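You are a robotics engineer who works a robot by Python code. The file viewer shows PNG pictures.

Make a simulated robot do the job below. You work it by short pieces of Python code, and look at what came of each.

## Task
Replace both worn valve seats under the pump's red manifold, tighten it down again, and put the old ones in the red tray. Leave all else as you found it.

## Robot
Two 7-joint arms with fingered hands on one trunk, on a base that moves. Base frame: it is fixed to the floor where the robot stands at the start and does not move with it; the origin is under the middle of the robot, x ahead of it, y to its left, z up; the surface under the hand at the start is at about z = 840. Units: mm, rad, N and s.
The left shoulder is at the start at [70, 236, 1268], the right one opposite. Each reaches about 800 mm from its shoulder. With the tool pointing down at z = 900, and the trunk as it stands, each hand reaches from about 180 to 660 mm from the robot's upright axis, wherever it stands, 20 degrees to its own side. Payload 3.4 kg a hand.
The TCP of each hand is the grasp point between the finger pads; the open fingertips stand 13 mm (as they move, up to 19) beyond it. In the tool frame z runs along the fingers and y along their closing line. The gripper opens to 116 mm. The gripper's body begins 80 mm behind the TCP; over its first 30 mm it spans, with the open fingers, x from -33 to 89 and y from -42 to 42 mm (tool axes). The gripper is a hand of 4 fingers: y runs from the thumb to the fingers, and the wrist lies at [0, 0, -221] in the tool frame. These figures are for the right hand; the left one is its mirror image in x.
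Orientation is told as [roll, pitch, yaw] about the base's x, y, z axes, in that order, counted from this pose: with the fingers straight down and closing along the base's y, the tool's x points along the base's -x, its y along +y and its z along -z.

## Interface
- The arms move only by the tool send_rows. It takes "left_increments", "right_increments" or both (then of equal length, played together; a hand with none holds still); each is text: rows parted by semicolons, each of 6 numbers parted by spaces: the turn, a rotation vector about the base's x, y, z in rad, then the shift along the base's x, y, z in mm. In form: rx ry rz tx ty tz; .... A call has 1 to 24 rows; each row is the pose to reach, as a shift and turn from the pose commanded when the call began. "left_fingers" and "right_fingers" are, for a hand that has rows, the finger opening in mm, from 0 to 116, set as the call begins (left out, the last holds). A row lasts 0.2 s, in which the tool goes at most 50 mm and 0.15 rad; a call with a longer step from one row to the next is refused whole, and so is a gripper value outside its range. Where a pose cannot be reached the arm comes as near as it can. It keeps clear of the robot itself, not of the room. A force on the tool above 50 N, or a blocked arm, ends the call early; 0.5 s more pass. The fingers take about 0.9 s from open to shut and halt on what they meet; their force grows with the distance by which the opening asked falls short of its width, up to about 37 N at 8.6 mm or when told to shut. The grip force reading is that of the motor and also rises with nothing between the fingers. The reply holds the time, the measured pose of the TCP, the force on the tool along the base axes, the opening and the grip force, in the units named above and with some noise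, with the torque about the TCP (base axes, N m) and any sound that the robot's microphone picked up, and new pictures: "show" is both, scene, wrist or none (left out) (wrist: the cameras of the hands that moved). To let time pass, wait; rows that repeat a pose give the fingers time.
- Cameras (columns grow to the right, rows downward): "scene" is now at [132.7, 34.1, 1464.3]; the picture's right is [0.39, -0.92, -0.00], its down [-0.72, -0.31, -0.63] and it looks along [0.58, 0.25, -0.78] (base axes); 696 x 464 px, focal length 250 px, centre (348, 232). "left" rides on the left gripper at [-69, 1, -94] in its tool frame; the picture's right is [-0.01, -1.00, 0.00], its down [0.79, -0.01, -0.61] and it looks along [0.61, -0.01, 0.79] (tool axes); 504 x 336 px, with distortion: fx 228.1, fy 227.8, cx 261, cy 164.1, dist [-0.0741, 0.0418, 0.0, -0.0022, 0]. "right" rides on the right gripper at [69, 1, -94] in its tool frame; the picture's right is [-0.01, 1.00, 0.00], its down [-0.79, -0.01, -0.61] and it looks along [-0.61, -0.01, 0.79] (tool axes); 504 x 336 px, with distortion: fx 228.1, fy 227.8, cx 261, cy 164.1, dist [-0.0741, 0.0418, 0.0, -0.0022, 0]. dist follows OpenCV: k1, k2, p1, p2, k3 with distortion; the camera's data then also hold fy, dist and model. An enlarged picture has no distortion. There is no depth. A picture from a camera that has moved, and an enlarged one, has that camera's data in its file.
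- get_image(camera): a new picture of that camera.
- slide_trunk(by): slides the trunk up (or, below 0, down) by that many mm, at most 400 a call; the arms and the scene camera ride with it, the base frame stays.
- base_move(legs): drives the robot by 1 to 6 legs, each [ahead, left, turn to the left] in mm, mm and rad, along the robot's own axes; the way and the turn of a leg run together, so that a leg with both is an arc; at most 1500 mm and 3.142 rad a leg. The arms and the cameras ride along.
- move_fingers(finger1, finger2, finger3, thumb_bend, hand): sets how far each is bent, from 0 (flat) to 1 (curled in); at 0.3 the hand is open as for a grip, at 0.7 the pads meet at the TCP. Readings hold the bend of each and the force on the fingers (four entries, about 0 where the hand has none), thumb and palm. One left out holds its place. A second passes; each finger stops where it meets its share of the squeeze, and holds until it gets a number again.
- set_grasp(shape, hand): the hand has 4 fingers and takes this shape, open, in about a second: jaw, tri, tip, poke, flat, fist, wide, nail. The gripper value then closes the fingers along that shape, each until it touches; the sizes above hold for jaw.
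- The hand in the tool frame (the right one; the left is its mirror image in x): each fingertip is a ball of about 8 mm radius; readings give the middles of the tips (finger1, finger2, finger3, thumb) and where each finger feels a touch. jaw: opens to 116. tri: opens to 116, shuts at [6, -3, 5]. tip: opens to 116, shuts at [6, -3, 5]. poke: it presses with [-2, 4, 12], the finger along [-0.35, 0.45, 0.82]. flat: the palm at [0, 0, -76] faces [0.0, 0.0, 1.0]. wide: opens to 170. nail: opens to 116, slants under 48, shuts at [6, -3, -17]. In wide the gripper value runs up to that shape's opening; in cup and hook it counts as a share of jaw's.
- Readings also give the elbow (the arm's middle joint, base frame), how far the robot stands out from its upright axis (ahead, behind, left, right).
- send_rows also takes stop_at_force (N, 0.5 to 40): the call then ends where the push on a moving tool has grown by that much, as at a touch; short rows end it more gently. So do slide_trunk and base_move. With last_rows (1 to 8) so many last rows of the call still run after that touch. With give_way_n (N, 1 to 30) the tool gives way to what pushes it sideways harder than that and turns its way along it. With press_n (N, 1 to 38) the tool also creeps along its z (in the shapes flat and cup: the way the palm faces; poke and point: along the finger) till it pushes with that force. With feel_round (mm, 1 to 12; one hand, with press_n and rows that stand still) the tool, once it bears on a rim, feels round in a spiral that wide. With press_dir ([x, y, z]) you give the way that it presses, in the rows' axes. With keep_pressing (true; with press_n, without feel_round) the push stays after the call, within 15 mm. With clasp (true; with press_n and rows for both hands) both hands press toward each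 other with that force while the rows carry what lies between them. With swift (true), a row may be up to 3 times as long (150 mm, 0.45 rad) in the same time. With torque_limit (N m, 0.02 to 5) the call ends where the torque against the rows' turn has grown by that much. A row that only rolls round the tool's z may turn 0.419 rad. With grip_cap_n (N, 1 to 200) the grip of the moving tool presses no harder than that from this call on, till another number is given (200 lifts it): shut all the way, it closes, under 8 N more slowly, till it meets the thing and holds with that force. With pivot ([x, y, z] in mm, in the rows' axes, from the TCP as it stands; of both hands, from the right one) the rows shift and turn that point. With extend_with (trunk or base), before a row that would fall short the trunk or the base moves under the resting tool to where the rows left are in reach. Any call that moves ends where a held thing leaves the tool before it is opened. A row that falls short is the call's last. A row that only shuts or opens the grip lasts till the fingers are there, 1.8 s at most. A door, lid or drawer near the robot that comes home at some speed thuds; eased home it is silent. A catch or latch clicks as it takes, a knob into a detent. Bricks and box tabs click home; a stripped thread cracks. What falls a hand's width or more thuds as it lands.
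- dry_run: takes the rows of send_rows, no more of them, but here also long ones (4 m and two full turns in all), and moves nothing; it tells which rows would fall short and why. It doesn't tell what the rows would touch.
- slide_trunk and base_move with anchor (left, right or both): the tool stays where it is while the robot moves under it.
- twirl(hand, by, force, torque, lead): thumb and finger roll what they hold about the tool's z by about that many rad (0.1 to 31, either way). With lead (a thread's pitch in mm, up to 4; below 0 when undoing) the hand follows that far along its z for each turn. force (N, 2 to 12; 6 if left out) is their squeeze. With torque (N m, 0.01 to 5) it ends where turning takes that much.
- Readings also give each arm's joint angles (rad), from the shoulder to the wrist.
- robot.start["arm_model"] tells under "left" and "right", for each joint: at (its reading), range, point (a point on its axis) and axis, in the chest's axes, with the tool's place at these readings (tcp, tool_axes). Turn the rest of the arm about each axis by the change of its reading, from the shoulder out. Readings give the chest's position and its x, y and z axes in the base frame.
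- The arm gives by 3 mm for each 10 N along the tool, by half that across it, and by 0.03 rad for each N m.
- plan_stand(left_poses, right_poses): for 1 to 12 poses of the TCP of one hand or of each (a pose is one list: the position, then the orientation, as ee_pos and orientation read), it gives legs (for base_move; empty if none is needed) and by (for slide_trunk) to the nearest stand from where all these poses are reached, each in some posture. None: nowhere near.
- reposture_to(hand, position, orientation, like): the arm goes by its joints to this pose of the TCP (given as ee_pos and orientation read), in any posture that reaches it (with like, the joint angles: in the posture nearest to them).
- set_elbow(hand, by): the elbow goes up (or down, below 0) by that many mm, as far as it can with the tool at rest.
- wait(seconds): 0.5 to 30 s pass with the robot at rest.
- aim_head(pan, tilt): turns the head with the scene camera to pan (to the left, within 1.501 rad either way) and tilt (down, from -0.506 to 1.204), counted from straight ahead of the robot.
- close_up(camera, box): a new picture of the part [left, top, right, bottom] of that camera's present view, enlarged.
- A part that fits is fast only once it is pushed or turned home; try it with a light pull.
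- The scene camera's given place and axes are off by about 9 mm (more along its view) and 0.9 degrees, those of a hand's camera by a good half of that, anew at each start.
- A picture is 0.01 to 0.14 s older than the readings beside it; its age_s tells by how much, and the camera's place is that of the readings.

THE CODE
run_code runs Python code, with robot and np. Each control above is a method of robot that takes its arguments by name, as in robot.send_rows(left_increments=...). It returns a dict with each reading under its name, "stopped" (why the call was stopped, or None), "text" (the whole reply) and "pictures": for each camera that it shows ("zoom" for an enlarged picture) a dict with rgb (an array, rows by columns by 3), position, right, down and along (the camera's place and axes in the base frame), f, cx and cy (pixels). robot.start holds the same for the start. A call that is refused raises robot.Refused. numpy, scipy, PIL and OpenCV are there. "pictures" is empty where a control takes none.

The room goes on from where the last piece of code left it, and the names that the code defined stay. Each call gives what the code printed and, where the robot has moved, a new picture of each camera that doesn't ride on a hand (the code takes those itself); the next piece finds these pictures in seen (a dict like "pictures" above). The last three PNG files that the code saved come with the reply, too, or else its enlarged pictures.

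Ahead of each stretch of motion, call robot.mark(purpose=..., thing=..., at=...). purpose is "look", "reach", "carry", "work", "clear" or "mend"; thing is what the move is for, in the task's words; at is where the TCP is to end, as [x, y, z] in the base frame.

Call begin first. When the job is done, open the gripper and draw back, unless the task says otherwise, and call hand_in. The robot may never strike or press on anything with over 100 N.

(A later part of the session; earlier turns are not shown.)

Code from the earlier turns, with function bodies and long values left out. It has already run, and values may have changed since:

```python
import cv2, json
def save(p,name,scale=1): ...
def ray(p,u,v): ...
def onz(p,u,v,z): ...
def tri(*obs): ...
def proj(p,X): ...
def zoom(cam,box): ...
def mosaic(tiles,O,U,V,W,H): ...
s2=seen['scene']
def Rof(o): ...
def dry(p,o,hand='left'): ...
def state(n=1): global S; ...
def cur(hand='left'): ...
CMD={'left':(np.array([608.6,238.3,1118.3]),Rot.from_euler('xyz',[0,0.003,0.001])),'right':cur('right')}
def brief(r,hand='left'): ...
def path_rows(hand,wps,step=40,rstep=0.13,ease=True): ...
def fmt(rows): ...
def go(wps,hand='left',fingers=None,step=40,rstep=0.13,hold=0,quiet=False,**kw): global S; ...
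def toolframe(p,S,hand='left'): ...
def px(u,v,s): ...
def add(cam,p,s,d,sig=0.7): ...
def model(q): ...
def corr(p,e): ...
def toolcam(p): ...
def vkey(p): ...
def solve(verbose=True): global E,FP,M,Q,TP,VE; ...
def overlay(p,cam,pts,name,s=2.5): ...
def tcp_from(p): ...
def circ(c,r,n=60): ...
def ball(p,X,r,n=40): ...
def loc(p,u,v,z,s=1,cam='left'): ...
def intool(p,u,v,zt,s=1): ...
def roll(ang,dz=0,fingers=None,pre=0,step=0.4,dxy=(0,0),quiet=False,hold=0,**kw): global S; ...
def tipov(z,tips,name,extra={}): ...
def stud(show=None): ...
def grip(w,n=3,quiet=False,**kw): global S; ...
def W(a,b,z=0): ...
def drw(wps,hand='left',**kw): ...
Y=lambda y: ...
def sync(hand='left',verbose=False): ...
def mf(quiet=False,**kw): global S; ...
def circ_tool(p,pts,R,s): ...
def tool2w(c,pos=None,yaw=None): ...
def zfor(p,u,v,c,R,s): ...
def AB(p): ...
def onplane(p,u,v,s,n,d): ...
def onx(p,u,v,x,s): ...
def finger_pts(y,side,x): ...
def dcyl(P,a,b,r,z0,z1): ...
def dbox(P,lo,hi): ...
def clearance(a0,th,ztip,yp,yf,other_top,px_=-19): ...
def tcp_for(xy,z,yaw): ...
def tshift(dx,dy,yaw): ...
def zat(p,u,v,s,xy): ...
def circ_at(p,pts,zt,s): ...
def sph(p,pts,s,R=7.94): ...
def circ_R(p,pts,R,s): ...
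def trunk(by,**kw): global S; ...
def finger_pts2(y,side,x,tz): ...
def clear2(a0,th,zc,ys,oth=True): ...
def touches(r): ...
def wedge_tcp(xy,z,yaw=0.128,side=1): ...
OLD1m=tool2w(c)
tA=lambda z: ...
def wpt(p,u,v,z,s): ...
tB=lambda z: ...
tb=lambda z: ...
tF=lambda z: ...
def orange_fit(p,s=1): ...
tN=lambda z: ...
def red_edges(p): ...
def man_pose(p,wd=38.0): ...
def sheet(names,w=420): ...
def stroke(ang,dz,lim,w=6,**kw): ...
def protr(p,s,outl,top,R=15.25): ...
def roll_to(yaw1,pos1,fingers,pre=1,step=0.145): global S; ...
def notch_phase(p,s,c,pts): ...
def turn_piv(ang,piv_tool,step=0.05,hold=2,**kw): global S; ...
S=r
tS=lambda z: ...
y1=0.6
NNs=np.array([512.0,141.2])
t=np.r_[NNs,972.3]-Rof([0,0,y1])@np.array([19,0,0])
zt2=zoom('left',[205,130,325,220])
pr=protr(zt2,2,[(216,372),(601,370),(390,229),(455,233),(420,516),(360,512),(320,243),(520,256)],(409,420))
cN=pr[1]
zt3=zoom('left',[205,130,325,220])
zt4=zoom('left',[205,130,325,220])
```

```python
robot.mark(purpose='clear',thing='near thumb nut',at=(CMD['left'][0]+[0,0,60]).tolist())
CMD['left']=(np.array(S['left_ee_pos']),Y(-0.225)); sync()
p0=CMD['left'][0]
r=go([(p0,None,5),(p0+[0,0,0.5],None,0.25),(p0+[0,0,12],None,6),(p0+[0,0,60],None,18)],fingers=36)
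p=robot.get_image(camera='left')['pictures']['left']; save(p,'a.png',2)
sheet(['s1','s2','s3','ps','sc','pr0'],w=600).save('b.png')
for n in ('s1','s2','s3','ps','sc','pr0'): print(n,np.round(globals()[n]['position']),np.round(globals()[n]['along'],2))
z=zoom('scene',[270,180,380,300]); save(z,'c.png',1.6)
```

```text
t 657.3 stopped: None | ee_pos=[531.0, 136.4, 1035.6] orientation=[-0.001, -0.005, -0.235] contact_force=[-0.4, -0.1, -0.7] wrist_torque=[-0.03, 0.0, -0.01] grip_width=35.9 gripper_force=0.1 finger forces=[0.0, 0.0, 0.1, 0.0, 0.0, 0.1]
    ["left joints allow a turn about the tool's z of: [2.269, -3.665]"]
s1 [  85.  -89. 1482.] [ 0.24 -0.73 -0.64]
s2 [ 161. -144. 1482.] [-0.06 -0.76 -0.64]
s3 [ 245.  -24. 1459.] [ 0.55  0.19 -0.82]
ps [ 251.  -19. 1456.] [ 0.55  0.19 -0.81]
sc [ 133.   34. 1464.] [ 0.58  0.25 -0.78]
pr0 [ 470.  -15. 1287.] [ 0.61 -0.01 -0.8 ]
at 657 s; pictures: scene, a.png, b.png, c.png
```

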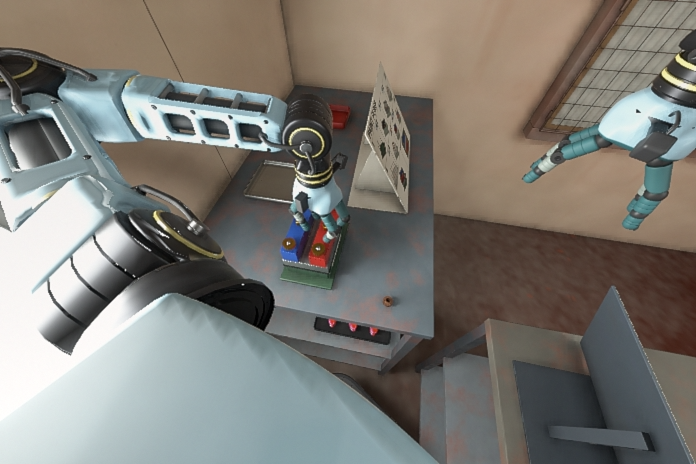

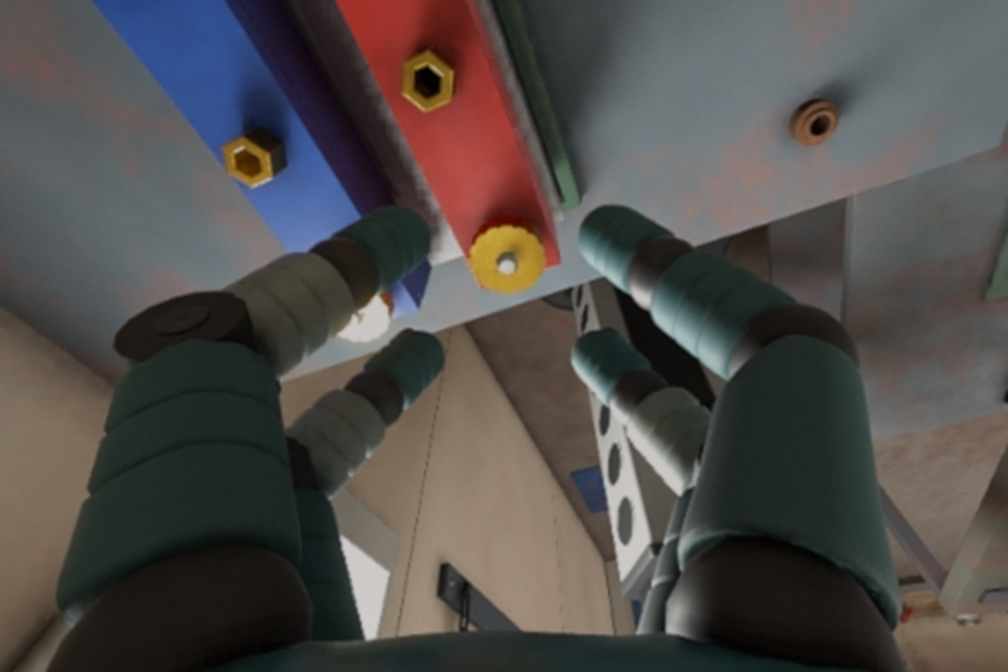

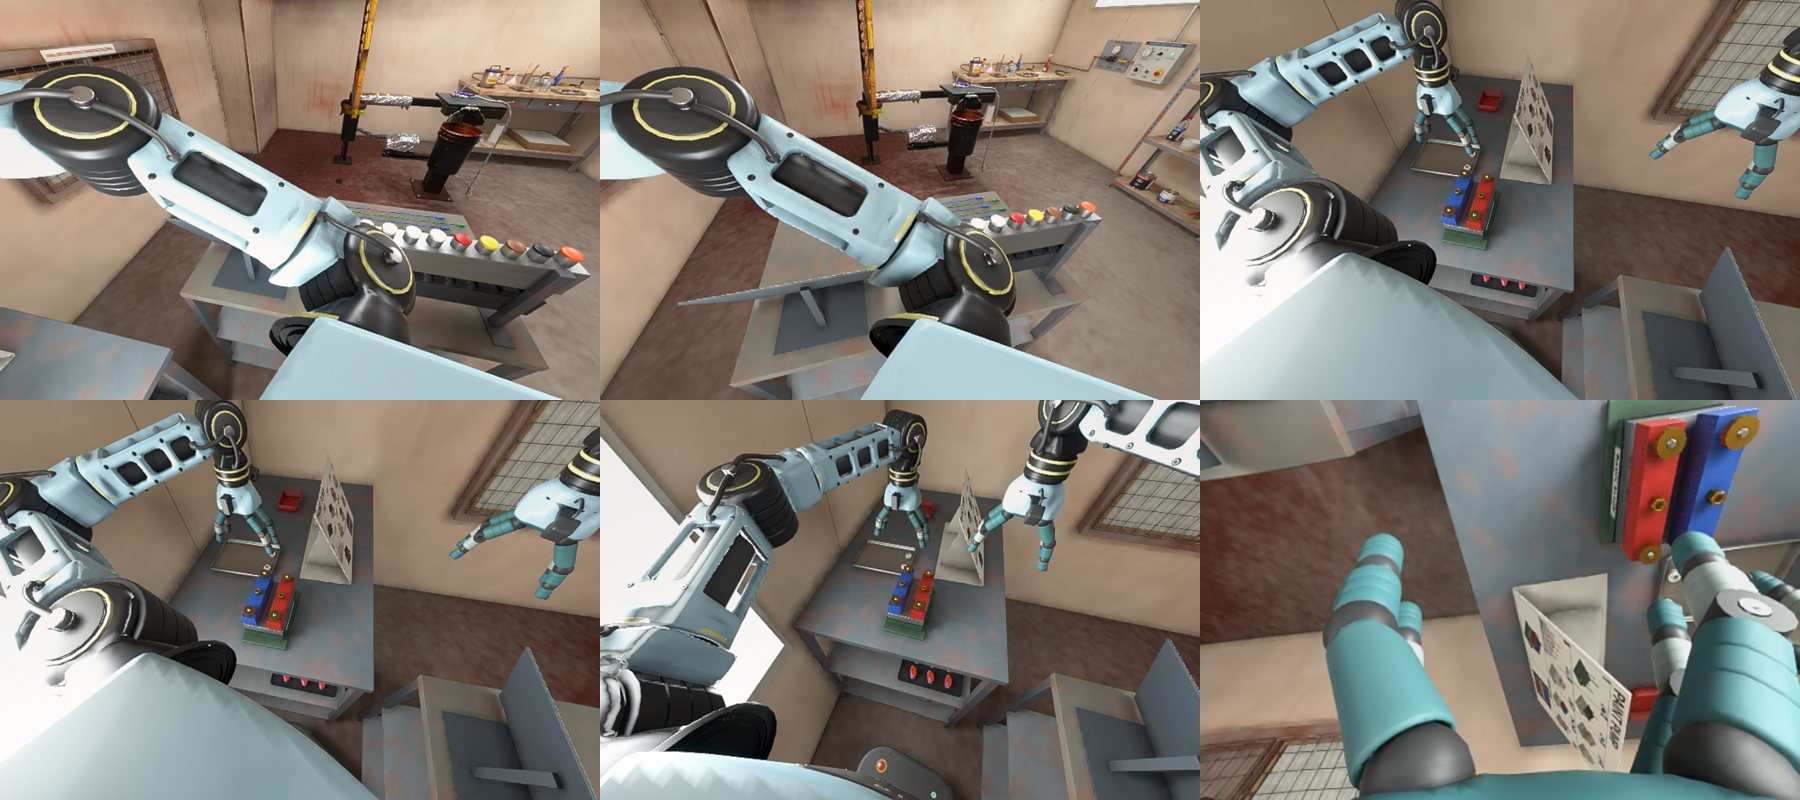

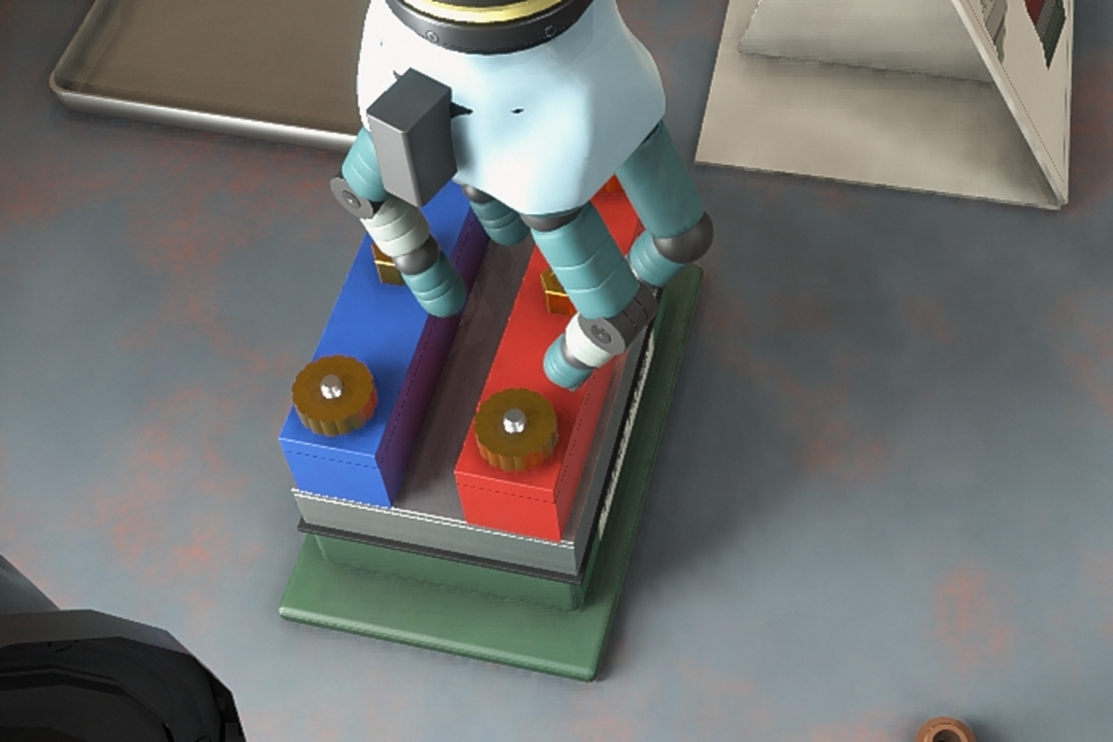

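```python
save(s2,'a.png',2)
zl=zoom('left',[170,150,400,336]); save(zl,'b.png',2)
pl=p
def fl(p,u,v,s,z=0,cam='scene'): return AB(onz(corr(p,E[cam]),*px(u,v,s),z)).round(0)
for nm,uv in dict(shelf_leg=(510,185),corner=(452,132),post=(270,163),bucket=(358,175),wallfar=(40,300)).items(): print(nm,fl(s2,*uv,600/696))
print(S['text'])
```

```text
shelf_leg [-2747. -1742.    -0.]
corner [-3241. -3287.     0.]
post [   24. -2770.     0.]
bucket [-1036. -2275.     0.]
wallfar [ 1728. -1199.     0.]
clock: 657.3
left_ee_pos: [531.0, 136.4, 1035.6]
left_orientation: [-0.001, -0.005, -0.235]
left_contact_force: [-0.4, -0.1, -0.7]
left_wrist_torque: [-0.03, 0.0, -0.01]
left_grip_width: 35.9
left_gripper_force: 0.1
left_shape: jaw
left_bend: [0.58, 0.58, 0.57, 0.58]
left_finger forces: [0.0, 0.0, 0.1, 0.0, 0.0, 0.1]
left_fingertips: [[-18.9, 24.7, 5.2], [19.0, 26.7, 3.8], [18.4, -27.0, 3.2], [-18.8, -25.4, 5.4]]
left_joint angles: [0.349, 1.726, -0.429, 2.44, -1.538, 1.408, -0.602]
left_elbow: [390.8, 404.4, 1303.7]
right_ee_pos: [609.4, -254.2, 1194.8]
right_orientation: [-0.004, 0.002, -0.396]
right_contact_force: [0.4, -0.5, 0.7]
right_wrist_torque: [-0.01, -0.03, 0.02]
right_grip_width: 115.8
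right_gripper_force: 0.1
right_shape: jaw
right_bend: [0.3, 0.3, 0.3, 0.3]
right_finger forces: [0.1, 0.0, 0.0, 0.0, 0.0, 0.1]
right_fingertips: [[18.5, 65.6, 5.2], [-19.0, 65.8, 4.9], [-19.5, -65.6, 5.5], [18.1, -65.9, 5.1]]
right_joint angles: [2.066, 0.068, -1.911, 0.983, -1.0, 1.616, 2.412]
right_elbow: [324.0, -363.4, 1389.4]
left joints allow a turn about the tool's z of: [2.269, -3.665]
trunk travel left (down, up): [-773.0, 167.0]
robot x, y, heading: [118.0, -29.9, -0.401]
stands out: [589.0, 263.0, 580.0, 301.0]
chest position: [122.7, -31.4, 1265.1]
chest axes: [[0.9225, -0.3859, -0.0025], [0.3859, 0.9225, -0.0015], [0.0029, 0.0004, 1.0]]
head pan, tilt: [0.723, 0.951]
at 657 s; pictures: a.png, b.png
```

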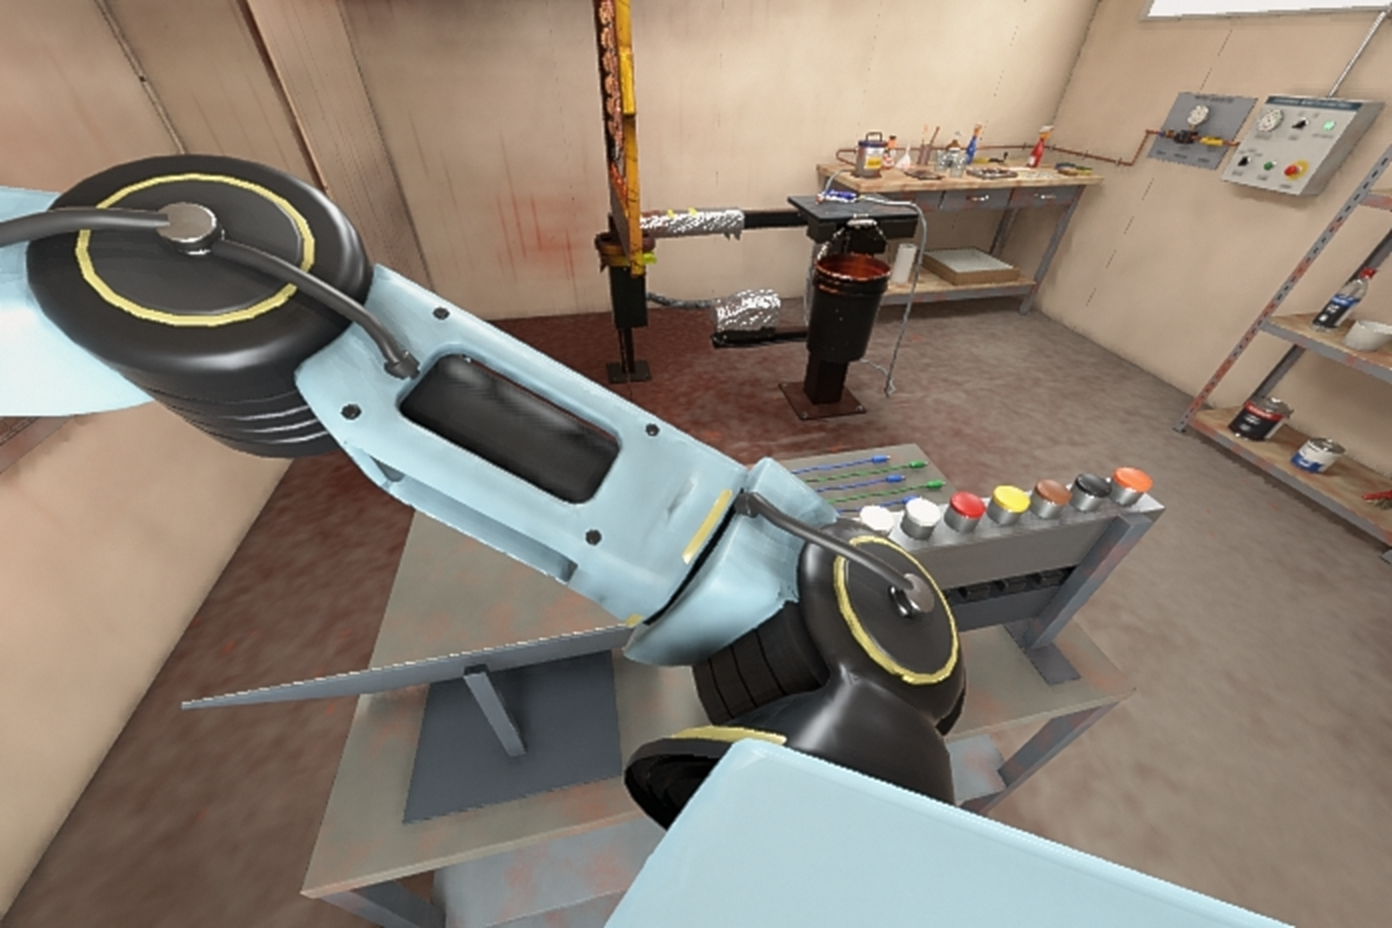

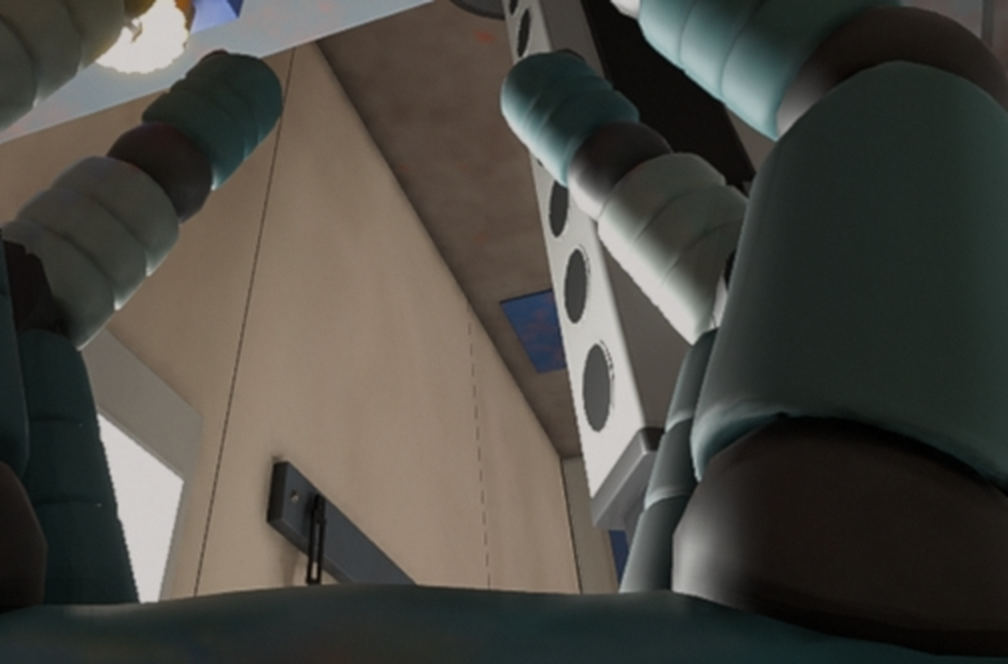

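```python
for nm,uv in dict(mat1=(500,299),mat2=(537,373),mat3=(553,291),wallfoot=(440,240),wallfoot2=(560,458)).items(): print(nm,fl(zl,*uv,2,0,'left'))
def onb(p,u,v,s,b,cam):
    o,d=ray(corr(p,E[cam]),*px(u,v,s)); o2=AB(o); d2=AB(o+d)-o2; return (o2+d2*(b-o2[1])/d2[1]).round(0)
for uv in ((283,462),(270,520),(415,583),(315,583),(183,478)): print('rail',onb(zl,*uv,2,490,'left'))
for zz in (800,850):
    print(zz,[fl(s2,*uv,2,zz) for uv in ((302,893),(1137,690),(915,445),(415,515))])
for nm,uv in dict(bucketbase=(800,418),bb2=(865,413),postbase=(610,381),hose=(890,395),shelf=(1175,432),shelf2=(1385,560),wall1=(30,880),wall2=(290,465),pil=(435,315)).items(): print(nm,fl(s2,*uv,2))
for zz in (1100,1150): print('rack',[fl(s2,*uv,2,zz) for uv in ((1163,510),(182,705))])
print(np.round(list(robot.start['arm_model']['left'].keys()) if False else 0))
am=robot.start['arm_model']; print(type(am['left'])); print(am['left'])
```

```text
mat1 [-1003.   416.     0.]
mat2 [-1359.   420.     0.]
mat3 [-1018.   288.     0.]
wallfoot [-740.  477.    0.]
wallfoot2 [-1856.   482.     0.]
rail [-292.  490.  681.]
rail [-292.  490.  681.]
rail [-743.  490.  681.]
rail [-292.  490.  793.]
rail [-22. 490. 771.]
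800 [array([ 516., -366.,  800.]), array([-532., -382.,  800.]), array([-523., -956.,  800.]), array([ 526., -928.,  800.])]
850 [array([ 488., -352.,  850.]), array([-483., -367.,  850.]), array([-474., -898.,  850.]), array([ 498., -873.,  850.])]
bucketbase [ -831. -2202.     0.]
bb2 [-1190. -2184.     0.]
postbase [  123. -2762.     0.]
hose [-1411. -2328.     0.]
shelf [-2684. -1734.     0.]
shelf2 [-2710.  -878.     0.]
wall1 [1571. -739.    0.]
wall2 [ 1609. -2262.     0.]
pil [ 1296. -3920.     0.]
rack [array([-435., -453., 1100.]), array([ 481., -416., 1100.])]
rack [array([-359., -416., 1150.]), array([ 436., -384., 1150.])]
0
<class 'dict'>
{'at': [1.72805, 0.50545, -1.61495, 0.95888, -1.47777, 1.67342, -1.11422], 'range': [[-1.15192, 2.96706], [-0.40143, 2.56563], [-2.56563, 2.56563], [0.03491, 2.51327], [-2.86234, 2.86234], [-2.00713, 2.00713], [-3.00197, 3.00197]], 'point': [[65.4, 168.2, 0.5], [65.4, 235.1, 0.5], [136.2, 274.8, 12.0], [315.5, 342.5, 39.9], [414.5, 325.7, 53.1], [598.7, 235.5, 75.4], [599.1, 235.5, 20.4]], 'axis': [[0.0, -1.0, -0.0008], [-0.1601, -0.0008, 0.9871], [-0.8636, -0.4842, -0.1405], [0.1389, 0.0394, -0.9895], [-0.8928, 0.4374, -0.1079], [0.4396, 0.8982, 0.0036], [-0.0064, -0.0009, 1.0]], 'slides': [False, False, False, False, False, False, False], 'tcp': [600.1, 235.7, -146.0], 'tool_axes': [[-1.0, -0.0014, -0.0064], [-0.0014, 1.0, 0.0009], [0.0064, 0.0009, -1.0]]}
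at 657 s; pictures: none, as the robot has not moved
```

```python
CMD['right']=cur('right')
def rob2w(ah,lf,z):
    x,y,h=S['robot x, y, heading']; return np.array([x+ah*np.cos(h)-lf*np.sin(h),y+ah*np.sin(h)+lf*np.cos(h),z])
print([k for k in S.keys() if 'head' in k or 'robot' in k])
Y1=-0.225
t1=lambda z: np.r_[OLD1m[:2],z]-Rof([0,0,Y1])@np.array([19,0,0])
p0=CMD['left'][0]
wl=[(p0+[-5,-60,0],None,32),(t1(975)+[0,25,0],None,40),(t1(885),None,28)]
wr=[(rob2w(340,-250,1235),None,28)]
rl,endl=path_rows('left',wl,40,0.13); rr_,endr=path_rows('right',wr,40,0.13)
n=max(len(rl),len(rr_))+1; print(len(rl),len(rr_))
rl=list(rl)+[rl[-1]]*(n-len(rl)); rr_=list(rr_)+[rr_[-1]]*(n-len(rr_))
print(robot.dry_run(left_increments=fmt(rl),right_increments=fmt(rr_))['text'])
```

```text
['robot x, y, heading', 'head pan, tilt']
9 12
every row is in reach
left fingertips at the last pose, as now bent (base frame): [[540.0, -28.0, 880.0], [503.0, -19.0, 881.0], [490.0, -70.0, 881.0], [528.0, -77.0, 880.0]]
right fingertips at the last pose, as now bent (base frame): [[339.0, -326.0, 1230.0], [374.0, -341.0, 1230.0], [323.0, -462.0, 1230.0], [288.0, -448.0, 1230.0]]
at 657 s; pictures: scene
```

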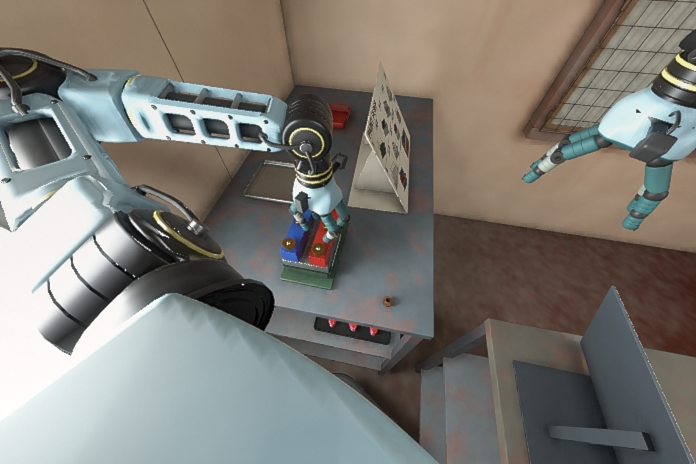

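```python
import inspect
print(robot.dry_run(left_increments=fmt(rl),right_increments=fmt(rr_))['text'][:400])
robot.mark(purpose='reach',thing='worn valve seat on the bench',at=[float(x) for x in t1(855.5)])
r=robot.send_rows(left_increments=fmt(rl),right_increments=fmt(rr_)); S=r; CMD['left']=endl; CMD['right']=endr
brief(r); brief(r,'right')
p=robot.get_image(camera='left')['pictures']['left']; save(p,'a.png',2)
pz=zoom('left',[170,90,350,240]); save(pz,'b.png',2.5)
```

```text
every row is in reach
left fingertips at the last pose, as now bent (base frame): [[540.0, -28.0, 880.0], [503.0, -19.0, 881.0], [490.0, -70.0, 881.0], [528.0, -77.0, 880.0]]
right fingertips at the last pose, as now bent (base frame): [[339.0, -326.0, 1230.0], [374.0, -341.0, 1230.0], [323.0, -462.0, 1230.0], [288.0, -448.0, 1230.0]]
t 661.1 stopped: None | ee_pos=[515.0, -49.7, 887.5] orientation=[-0.001, -0.003, -0.235] contact_force=[0.3, 0.0, 0.0] wrist_torque=[-0.05, 0.03, 0.02] grip_width=35.7 gripper_force=0.0 finger forces=[0.1, 0.1, 0.0, 0.0, 0.1, 0.0]
    ["left joints allow a turn about the tool's z of: [2.793, -3.84]", "right joints allow a turn about the tool's z of: [0.524, -5.585]"]
t 661.1 stopped: None | ee_pos=[332.2, -395.1, 1235.3] orientation=[-0.002, 0.002, -0.396] contact_force=[-0.2, -0.2, -0.1] wrist_torque=[0.0, 0.02, 0.01] grip_width=115.8 gripper_force=0.1 finger forces=[0.1, 0.0, 0.1, 0.1, 0.0, 0.0]
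    ["left joints allow a turn about the tool's z of: [2.793, -3.84]", "right joints allow a turn about the tool's z of: [0.524, -5.585]"]
at 661 s; pictures: scene, a.png, b.png
```

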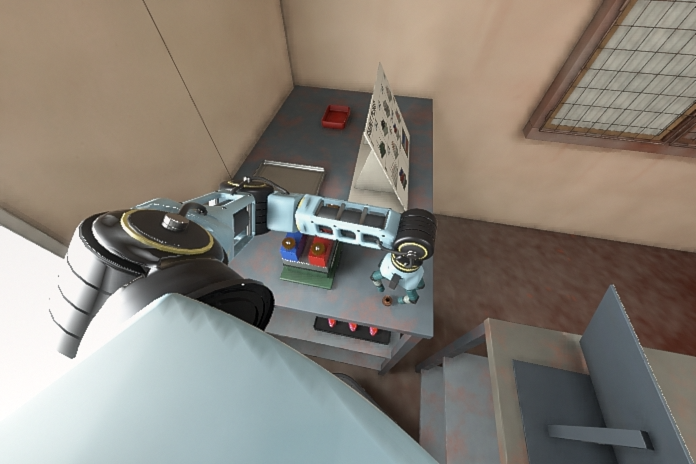

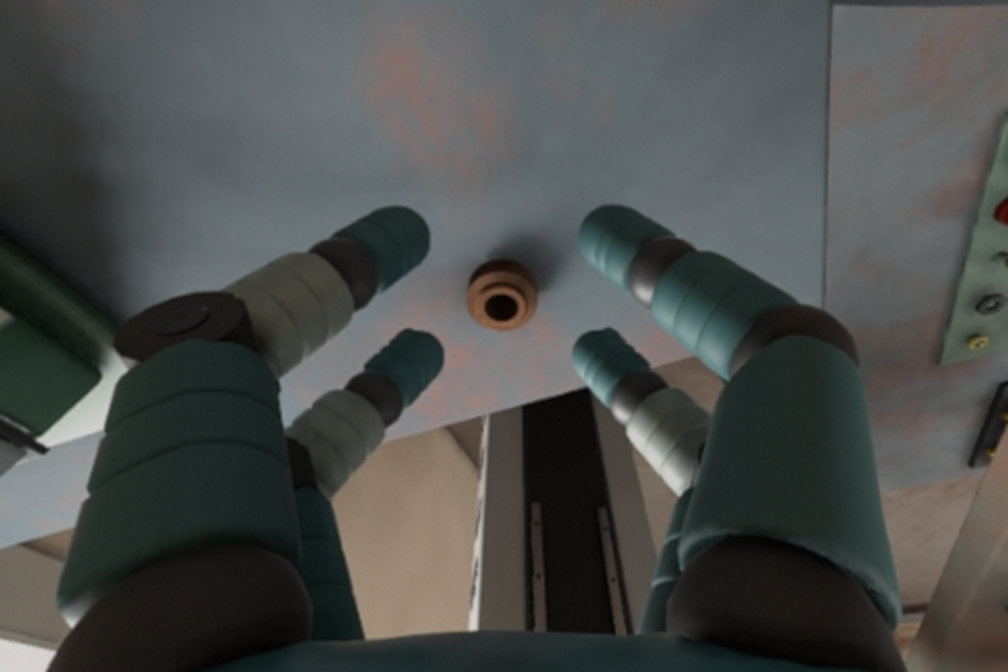

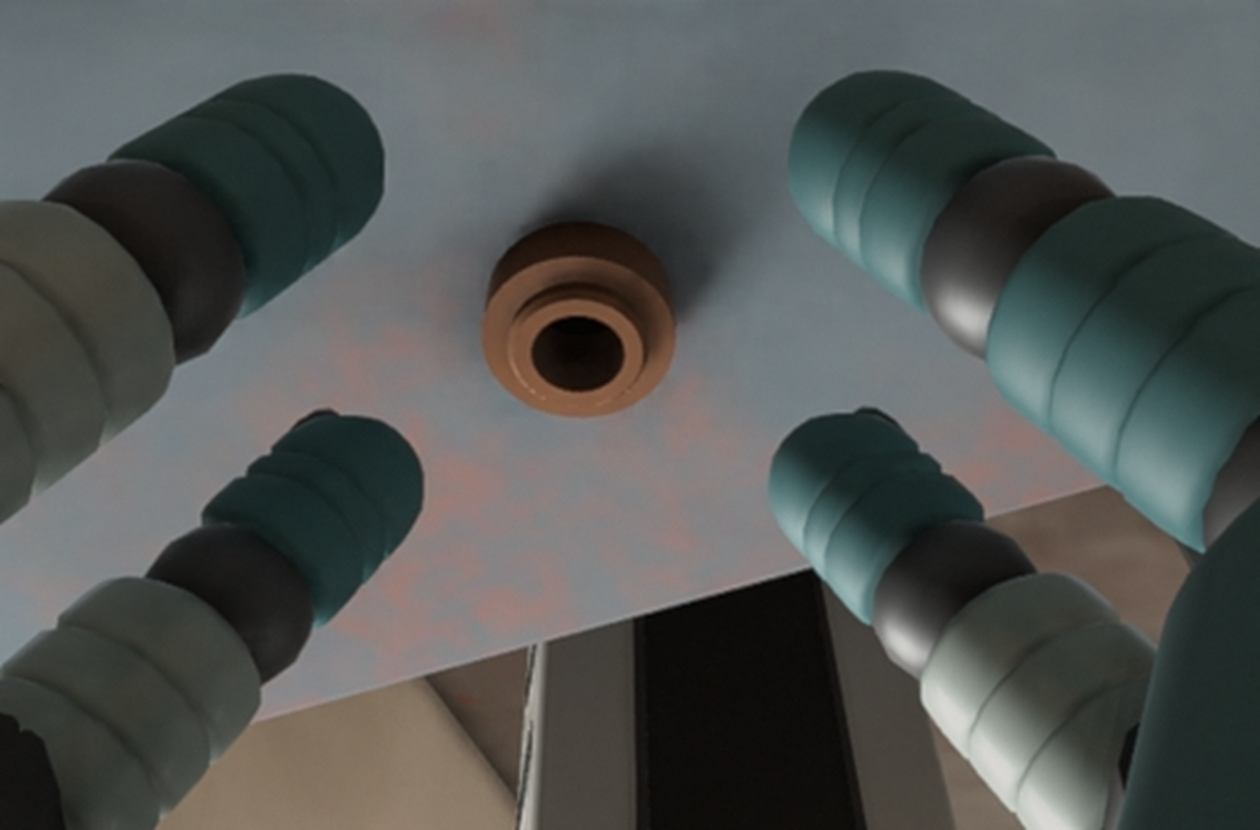

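```python
z=S['left_ee_pos'][2]
c1,r1=circ_at(pz,[(483,335),(677,330),(580,417),(578,255),(510,392),(650,390),(512,276),(645,273)],z-853.3,2.5)
c2,r2=circ_at(pz,[(531,353),(624,352),(577,315),(578,391)],z-857.8,2.5)
print(c1,r1,c2,r2, S['left_fingertips'])
# tips in the picture
for (u,v) in [(372,470),(822,466)]: print(intool(pz,u,v,4,2.5))
for (u,v) in [(424,484),(769,481)]: print(intool(pz,u,v,4,2.5))
for (u,v) in [(385,160),(788,157)]: print(intool(pz,u,v,5,2.5))
```

```text
[20.19459953  2.45631772] 12.498960732213238 [19.31745114  2.6338824 ] 5.785812726022138 [[-18.9, 26.2, 6.1], [19.0, 26.7, 3.8], [18.4, -27.0, 3.2], [-19.7, -25.2, 4.9]]
[16.15537906 23.74965855  4.        ]
[ 15.67038128 -24.08687022   4.        ]
[18.14459904 18.43308461  4.        ]
[ 17.78337034 -18.59348622   4.        ]
[-19.43256995  18.40598598   5.        ]
[-19.81963748 -17.55125951   5.        ]
at 661 s; pictures: none, as the robot has not moved
```

```python
SEAT1=tool2w([19.7,2.5,0]); print(SEAT1)
d=Rof(S['left_orientation'])@np.array([1.0,2.5,0]); d[2]=0
p0=CMD['left'][0]
go([(p0+d+[0,0,-16],None,16),(p0+d+[0,0,-31.5],None,8)],hold=1)
pz=zoom('left',[170,90,350,240]); save(pz,'b.png',2.5)
print(S['left_fingertips'])
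```

```text
[496.42366816 -42.68173094 887.4384001 ]
t 662.3 stopped: None | ee_pos=[513.4, -45.6, 853.7] orientation=[-0.001, -0.003, -0.235] contact_force=[-0.2, 0.3, 0.0] wrist_torque=[0.0, -0.02, -0.01] grip_width=35.7 gripper_force=0.1 finger forces=[0.0, 0.0, 0.0, 0.1, 0.0, 0.0]
    ["left joints allow a turn about the tool's z of: [2.793, -3.84]"]
[[-18.9, 26.2, 6.1], [19.0, 26.7, 3.8], [18.4, -27.0, 3.2], [-19.7, -25.2, 4.9]]
at 662 s; pictures: scene, b.png
```

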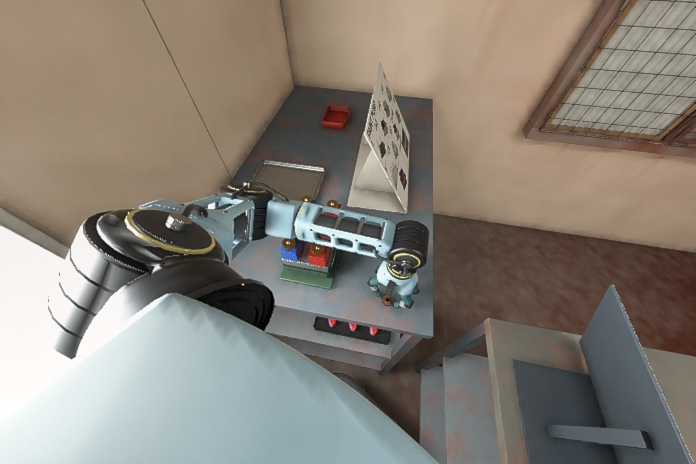

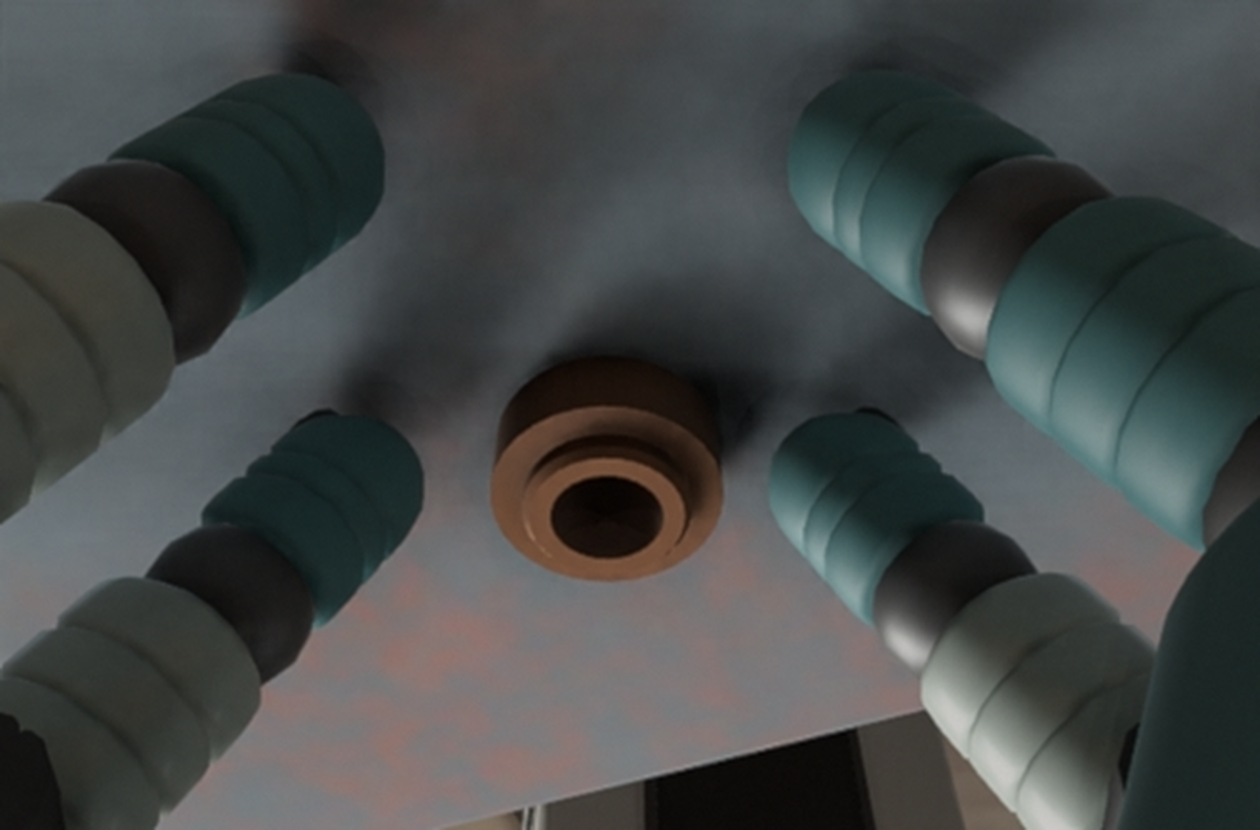

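```python
z=S['left_ee_pos'][2]
for dz in (-1,0,1,2):
    c1,r1=circ_at(pz,[(490,490),(723,485),(608,581),(606,405),(523,552),(692,550),(523,430),(690,428)],z-853.3+dz,2.5)
    c2,r2=circ_at(pz,[(551,518),(664,516),(607,476),(608,558)],z-857.8+dz,2.5)
    print(dz,c1,r1,c2,r2)
print(CMD['left'][0]); sync(verbose=True)
```

```text
-1 [15.89477023 -1.22398069] 12.108525178201074 [14.68764668 -1.31147073] 5.61162452719916
0 [16.79645495 -1.21325363] 12.235756862437503 [15.62076942 -1.30117621] 5.673515782127985
1 [17.69813966 -1.20252656] 12.362988546673913 [16.55389216 -1.29088169] 5.73540703705686
2 [18.59982438 -1.1917995 ] 12.490220230910333 [17.4870149  -1.28058717] 5.797298291985703
[514.84665407 -45.71340079 853.5       ]
cmd est [514.42 -45.85 853.75] had [514.85 -45.71 853.5 ]
at 662 s; pictures: scene
```

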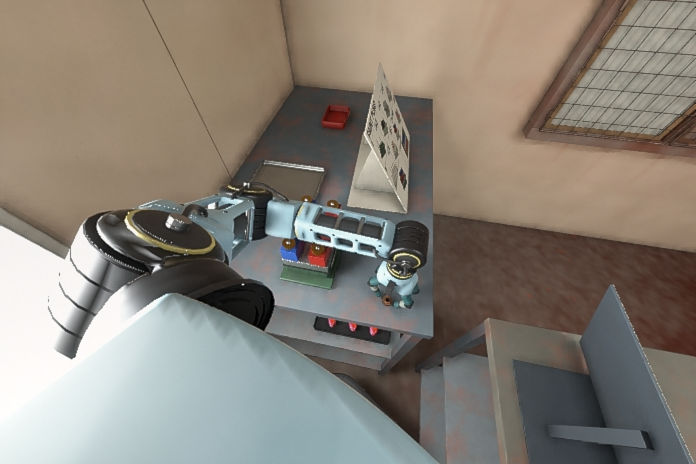

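```python
robot.mark(purpose='work',thing='pinch the worn valve seat',at=[float(x) for x in S['left_ee_pos']])
mf(finger2=0.64,finger3=0.64)
pz=zoom('left',[170,90,350,240]); save(pz,'b.png',2.5)
```

```text
t 663.4 stopped: None | ee_pos=[513.3, -45.3, 856.2] orientation=[-0.001, -0.003, -0.235] contact_force=[-0.6, -0.3, 2.7] wrist_torque=[0.0, 0.06, 0.0] grip_width=36.0 gripper_force=6.0 finger forces=[0.0, 5.8, 6.0, 0.1, 0.0, 0.0]
    [[-18.9, 26.2, 6.1], [19.1, 18.4, 6.0], [18.8, -17.5, 6.6], [-19.7, -25.2, 4.9]] [0.58, 0.63, 0.63, 0.58] ['left_touch: [-, [19.1, 11.1, 5.6], [18.4, -12.2, 6.4], -]']
at 663 s; pictures: scene, b.png
```

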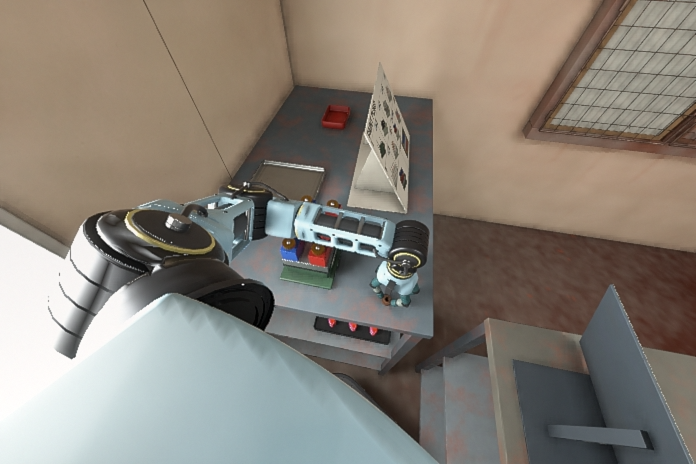

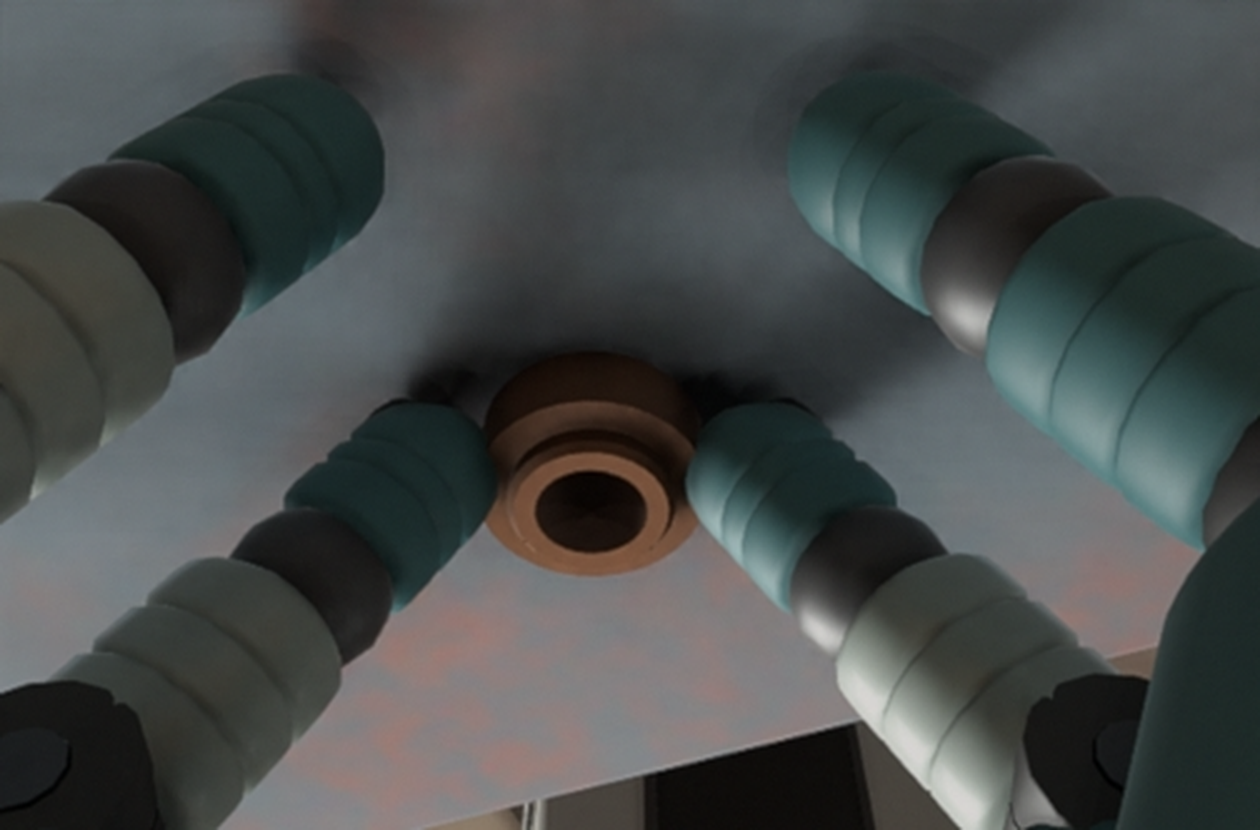

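```python
robot.mark(purpose='carry',thing='worn valve seat',at=[float(x) for x in rob2w(380,150,1050)])
p0=CMD['left'][0]
go([(p0+[0,0,8],None,4),(p0+[0,0,20],None,6)])
print(touches(S),S['left_fingertips'])
pz2=zoom('left',[170,90,350,240]); save(pz2,'b.png',2.5)
```

```text
t 664.7 stopped: None | ee_pos=[515.4, -45.2, 875.0] orientation=[-0.001, -0.005, -0.235] contact_force=[0.0, 0.2, 0.3] wrist_torque=[-0.02, 0.01, -0.03] grip_width=36.0 gripper_force=6.1 finger forces=[0.0, 6.3, 6.3, 0.0, 0.0, 0.0]
    ["left joints allow a turn about the tool's z of: [2.793, -3.84]"]
['left_touch: [-, [18.6, 12.4, 5.9], [18.5, -12.0, 5.6], -]'] [[-18.9, 26.2, 6.1], [19.1, 18.4, 6.0], [18.8, -17.5, 6.6], [-19.7, -25.2, 4.9]]
at 665 s; pictures: scene, b.png
```

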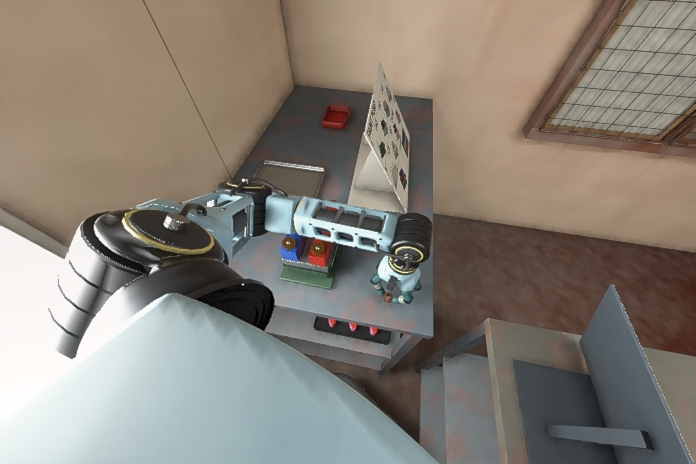

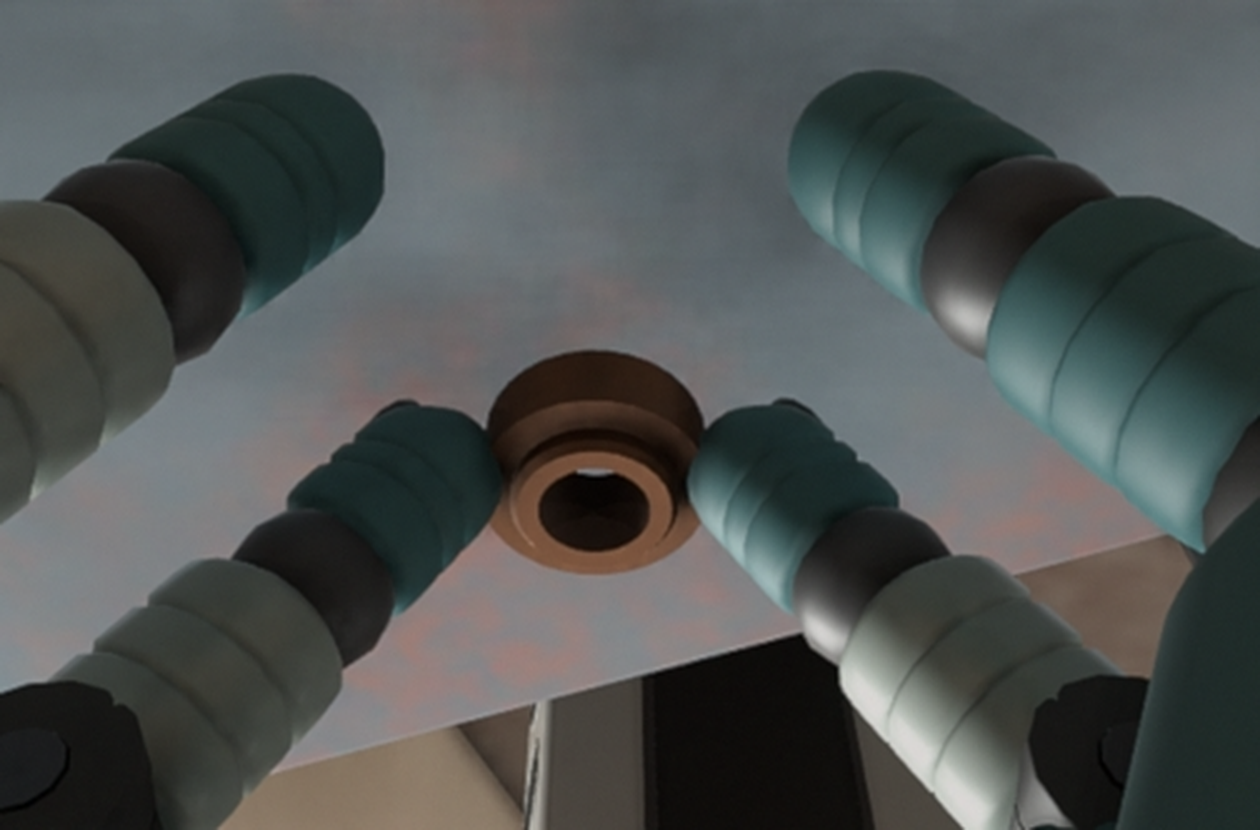

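```python
r=robot.wait(seconds=5); S=r; brief(r); print(touches(S))
pz3=zoom('left',[170,90,350,240]); save(pz3,'b.png',2.5)
def shift(pa,pb,box):
    A=cv2.cvtColor(pa['rgb'].astype(np.uint8),cv2.COLOR_RGB2GRAY).astype(np.float32); B=cv2.cvtColor(pb['rgb'].astype(np.uint8),cv2.COLOR_RGB2GRAY).astype(np.float32)
    l,t,r_,b=[int(x/2.5) for x in box]
    T=A[t:b,l:r_]; m=cv2.matchTemplate(B,T,cv2.TM_CCOEFF_NORMED); _,mx,_,loc=cv2.minMaxLoc(m)
    x,y=loc
    dx=(m[y,x-1]-m[y,x+1])/(2*(m[y,x-1]-2*m[y,x]+m[y,x+1])); dy=(m[y-1,x]-m[y+1,x])/(2*(m[y-1,x]-2*m[y,x]+m[y+1,x]))
    return round(float(x+dx-l),2),round(float(y+dy-t),2),round(mx,3)
print(shift(pz2,pz3,(515,410,680,570)))
HOLD1=pz3
```

```text
t 669.7 stopped: None | ee_pos=[515.4, -45.4, 875.1] orientation=[-0.001, -0.005, -0.235] contact_force=[0.5, 0.7, -0.9] wrist_torque=[-0.03, 0.02, -0.05] grip_width=36.0 gripper_force=6.4 finger forces=[0.1, 6.3, 6.3, 0.2, 0.0, 0.0]
['left_touch: [-, [19.3, 11.9, 6.2], [18.0, -12.5, 5.6], -]']
(-0.0, 0.01, 1.0)
at 670 s; pictures: scene, b.png
```

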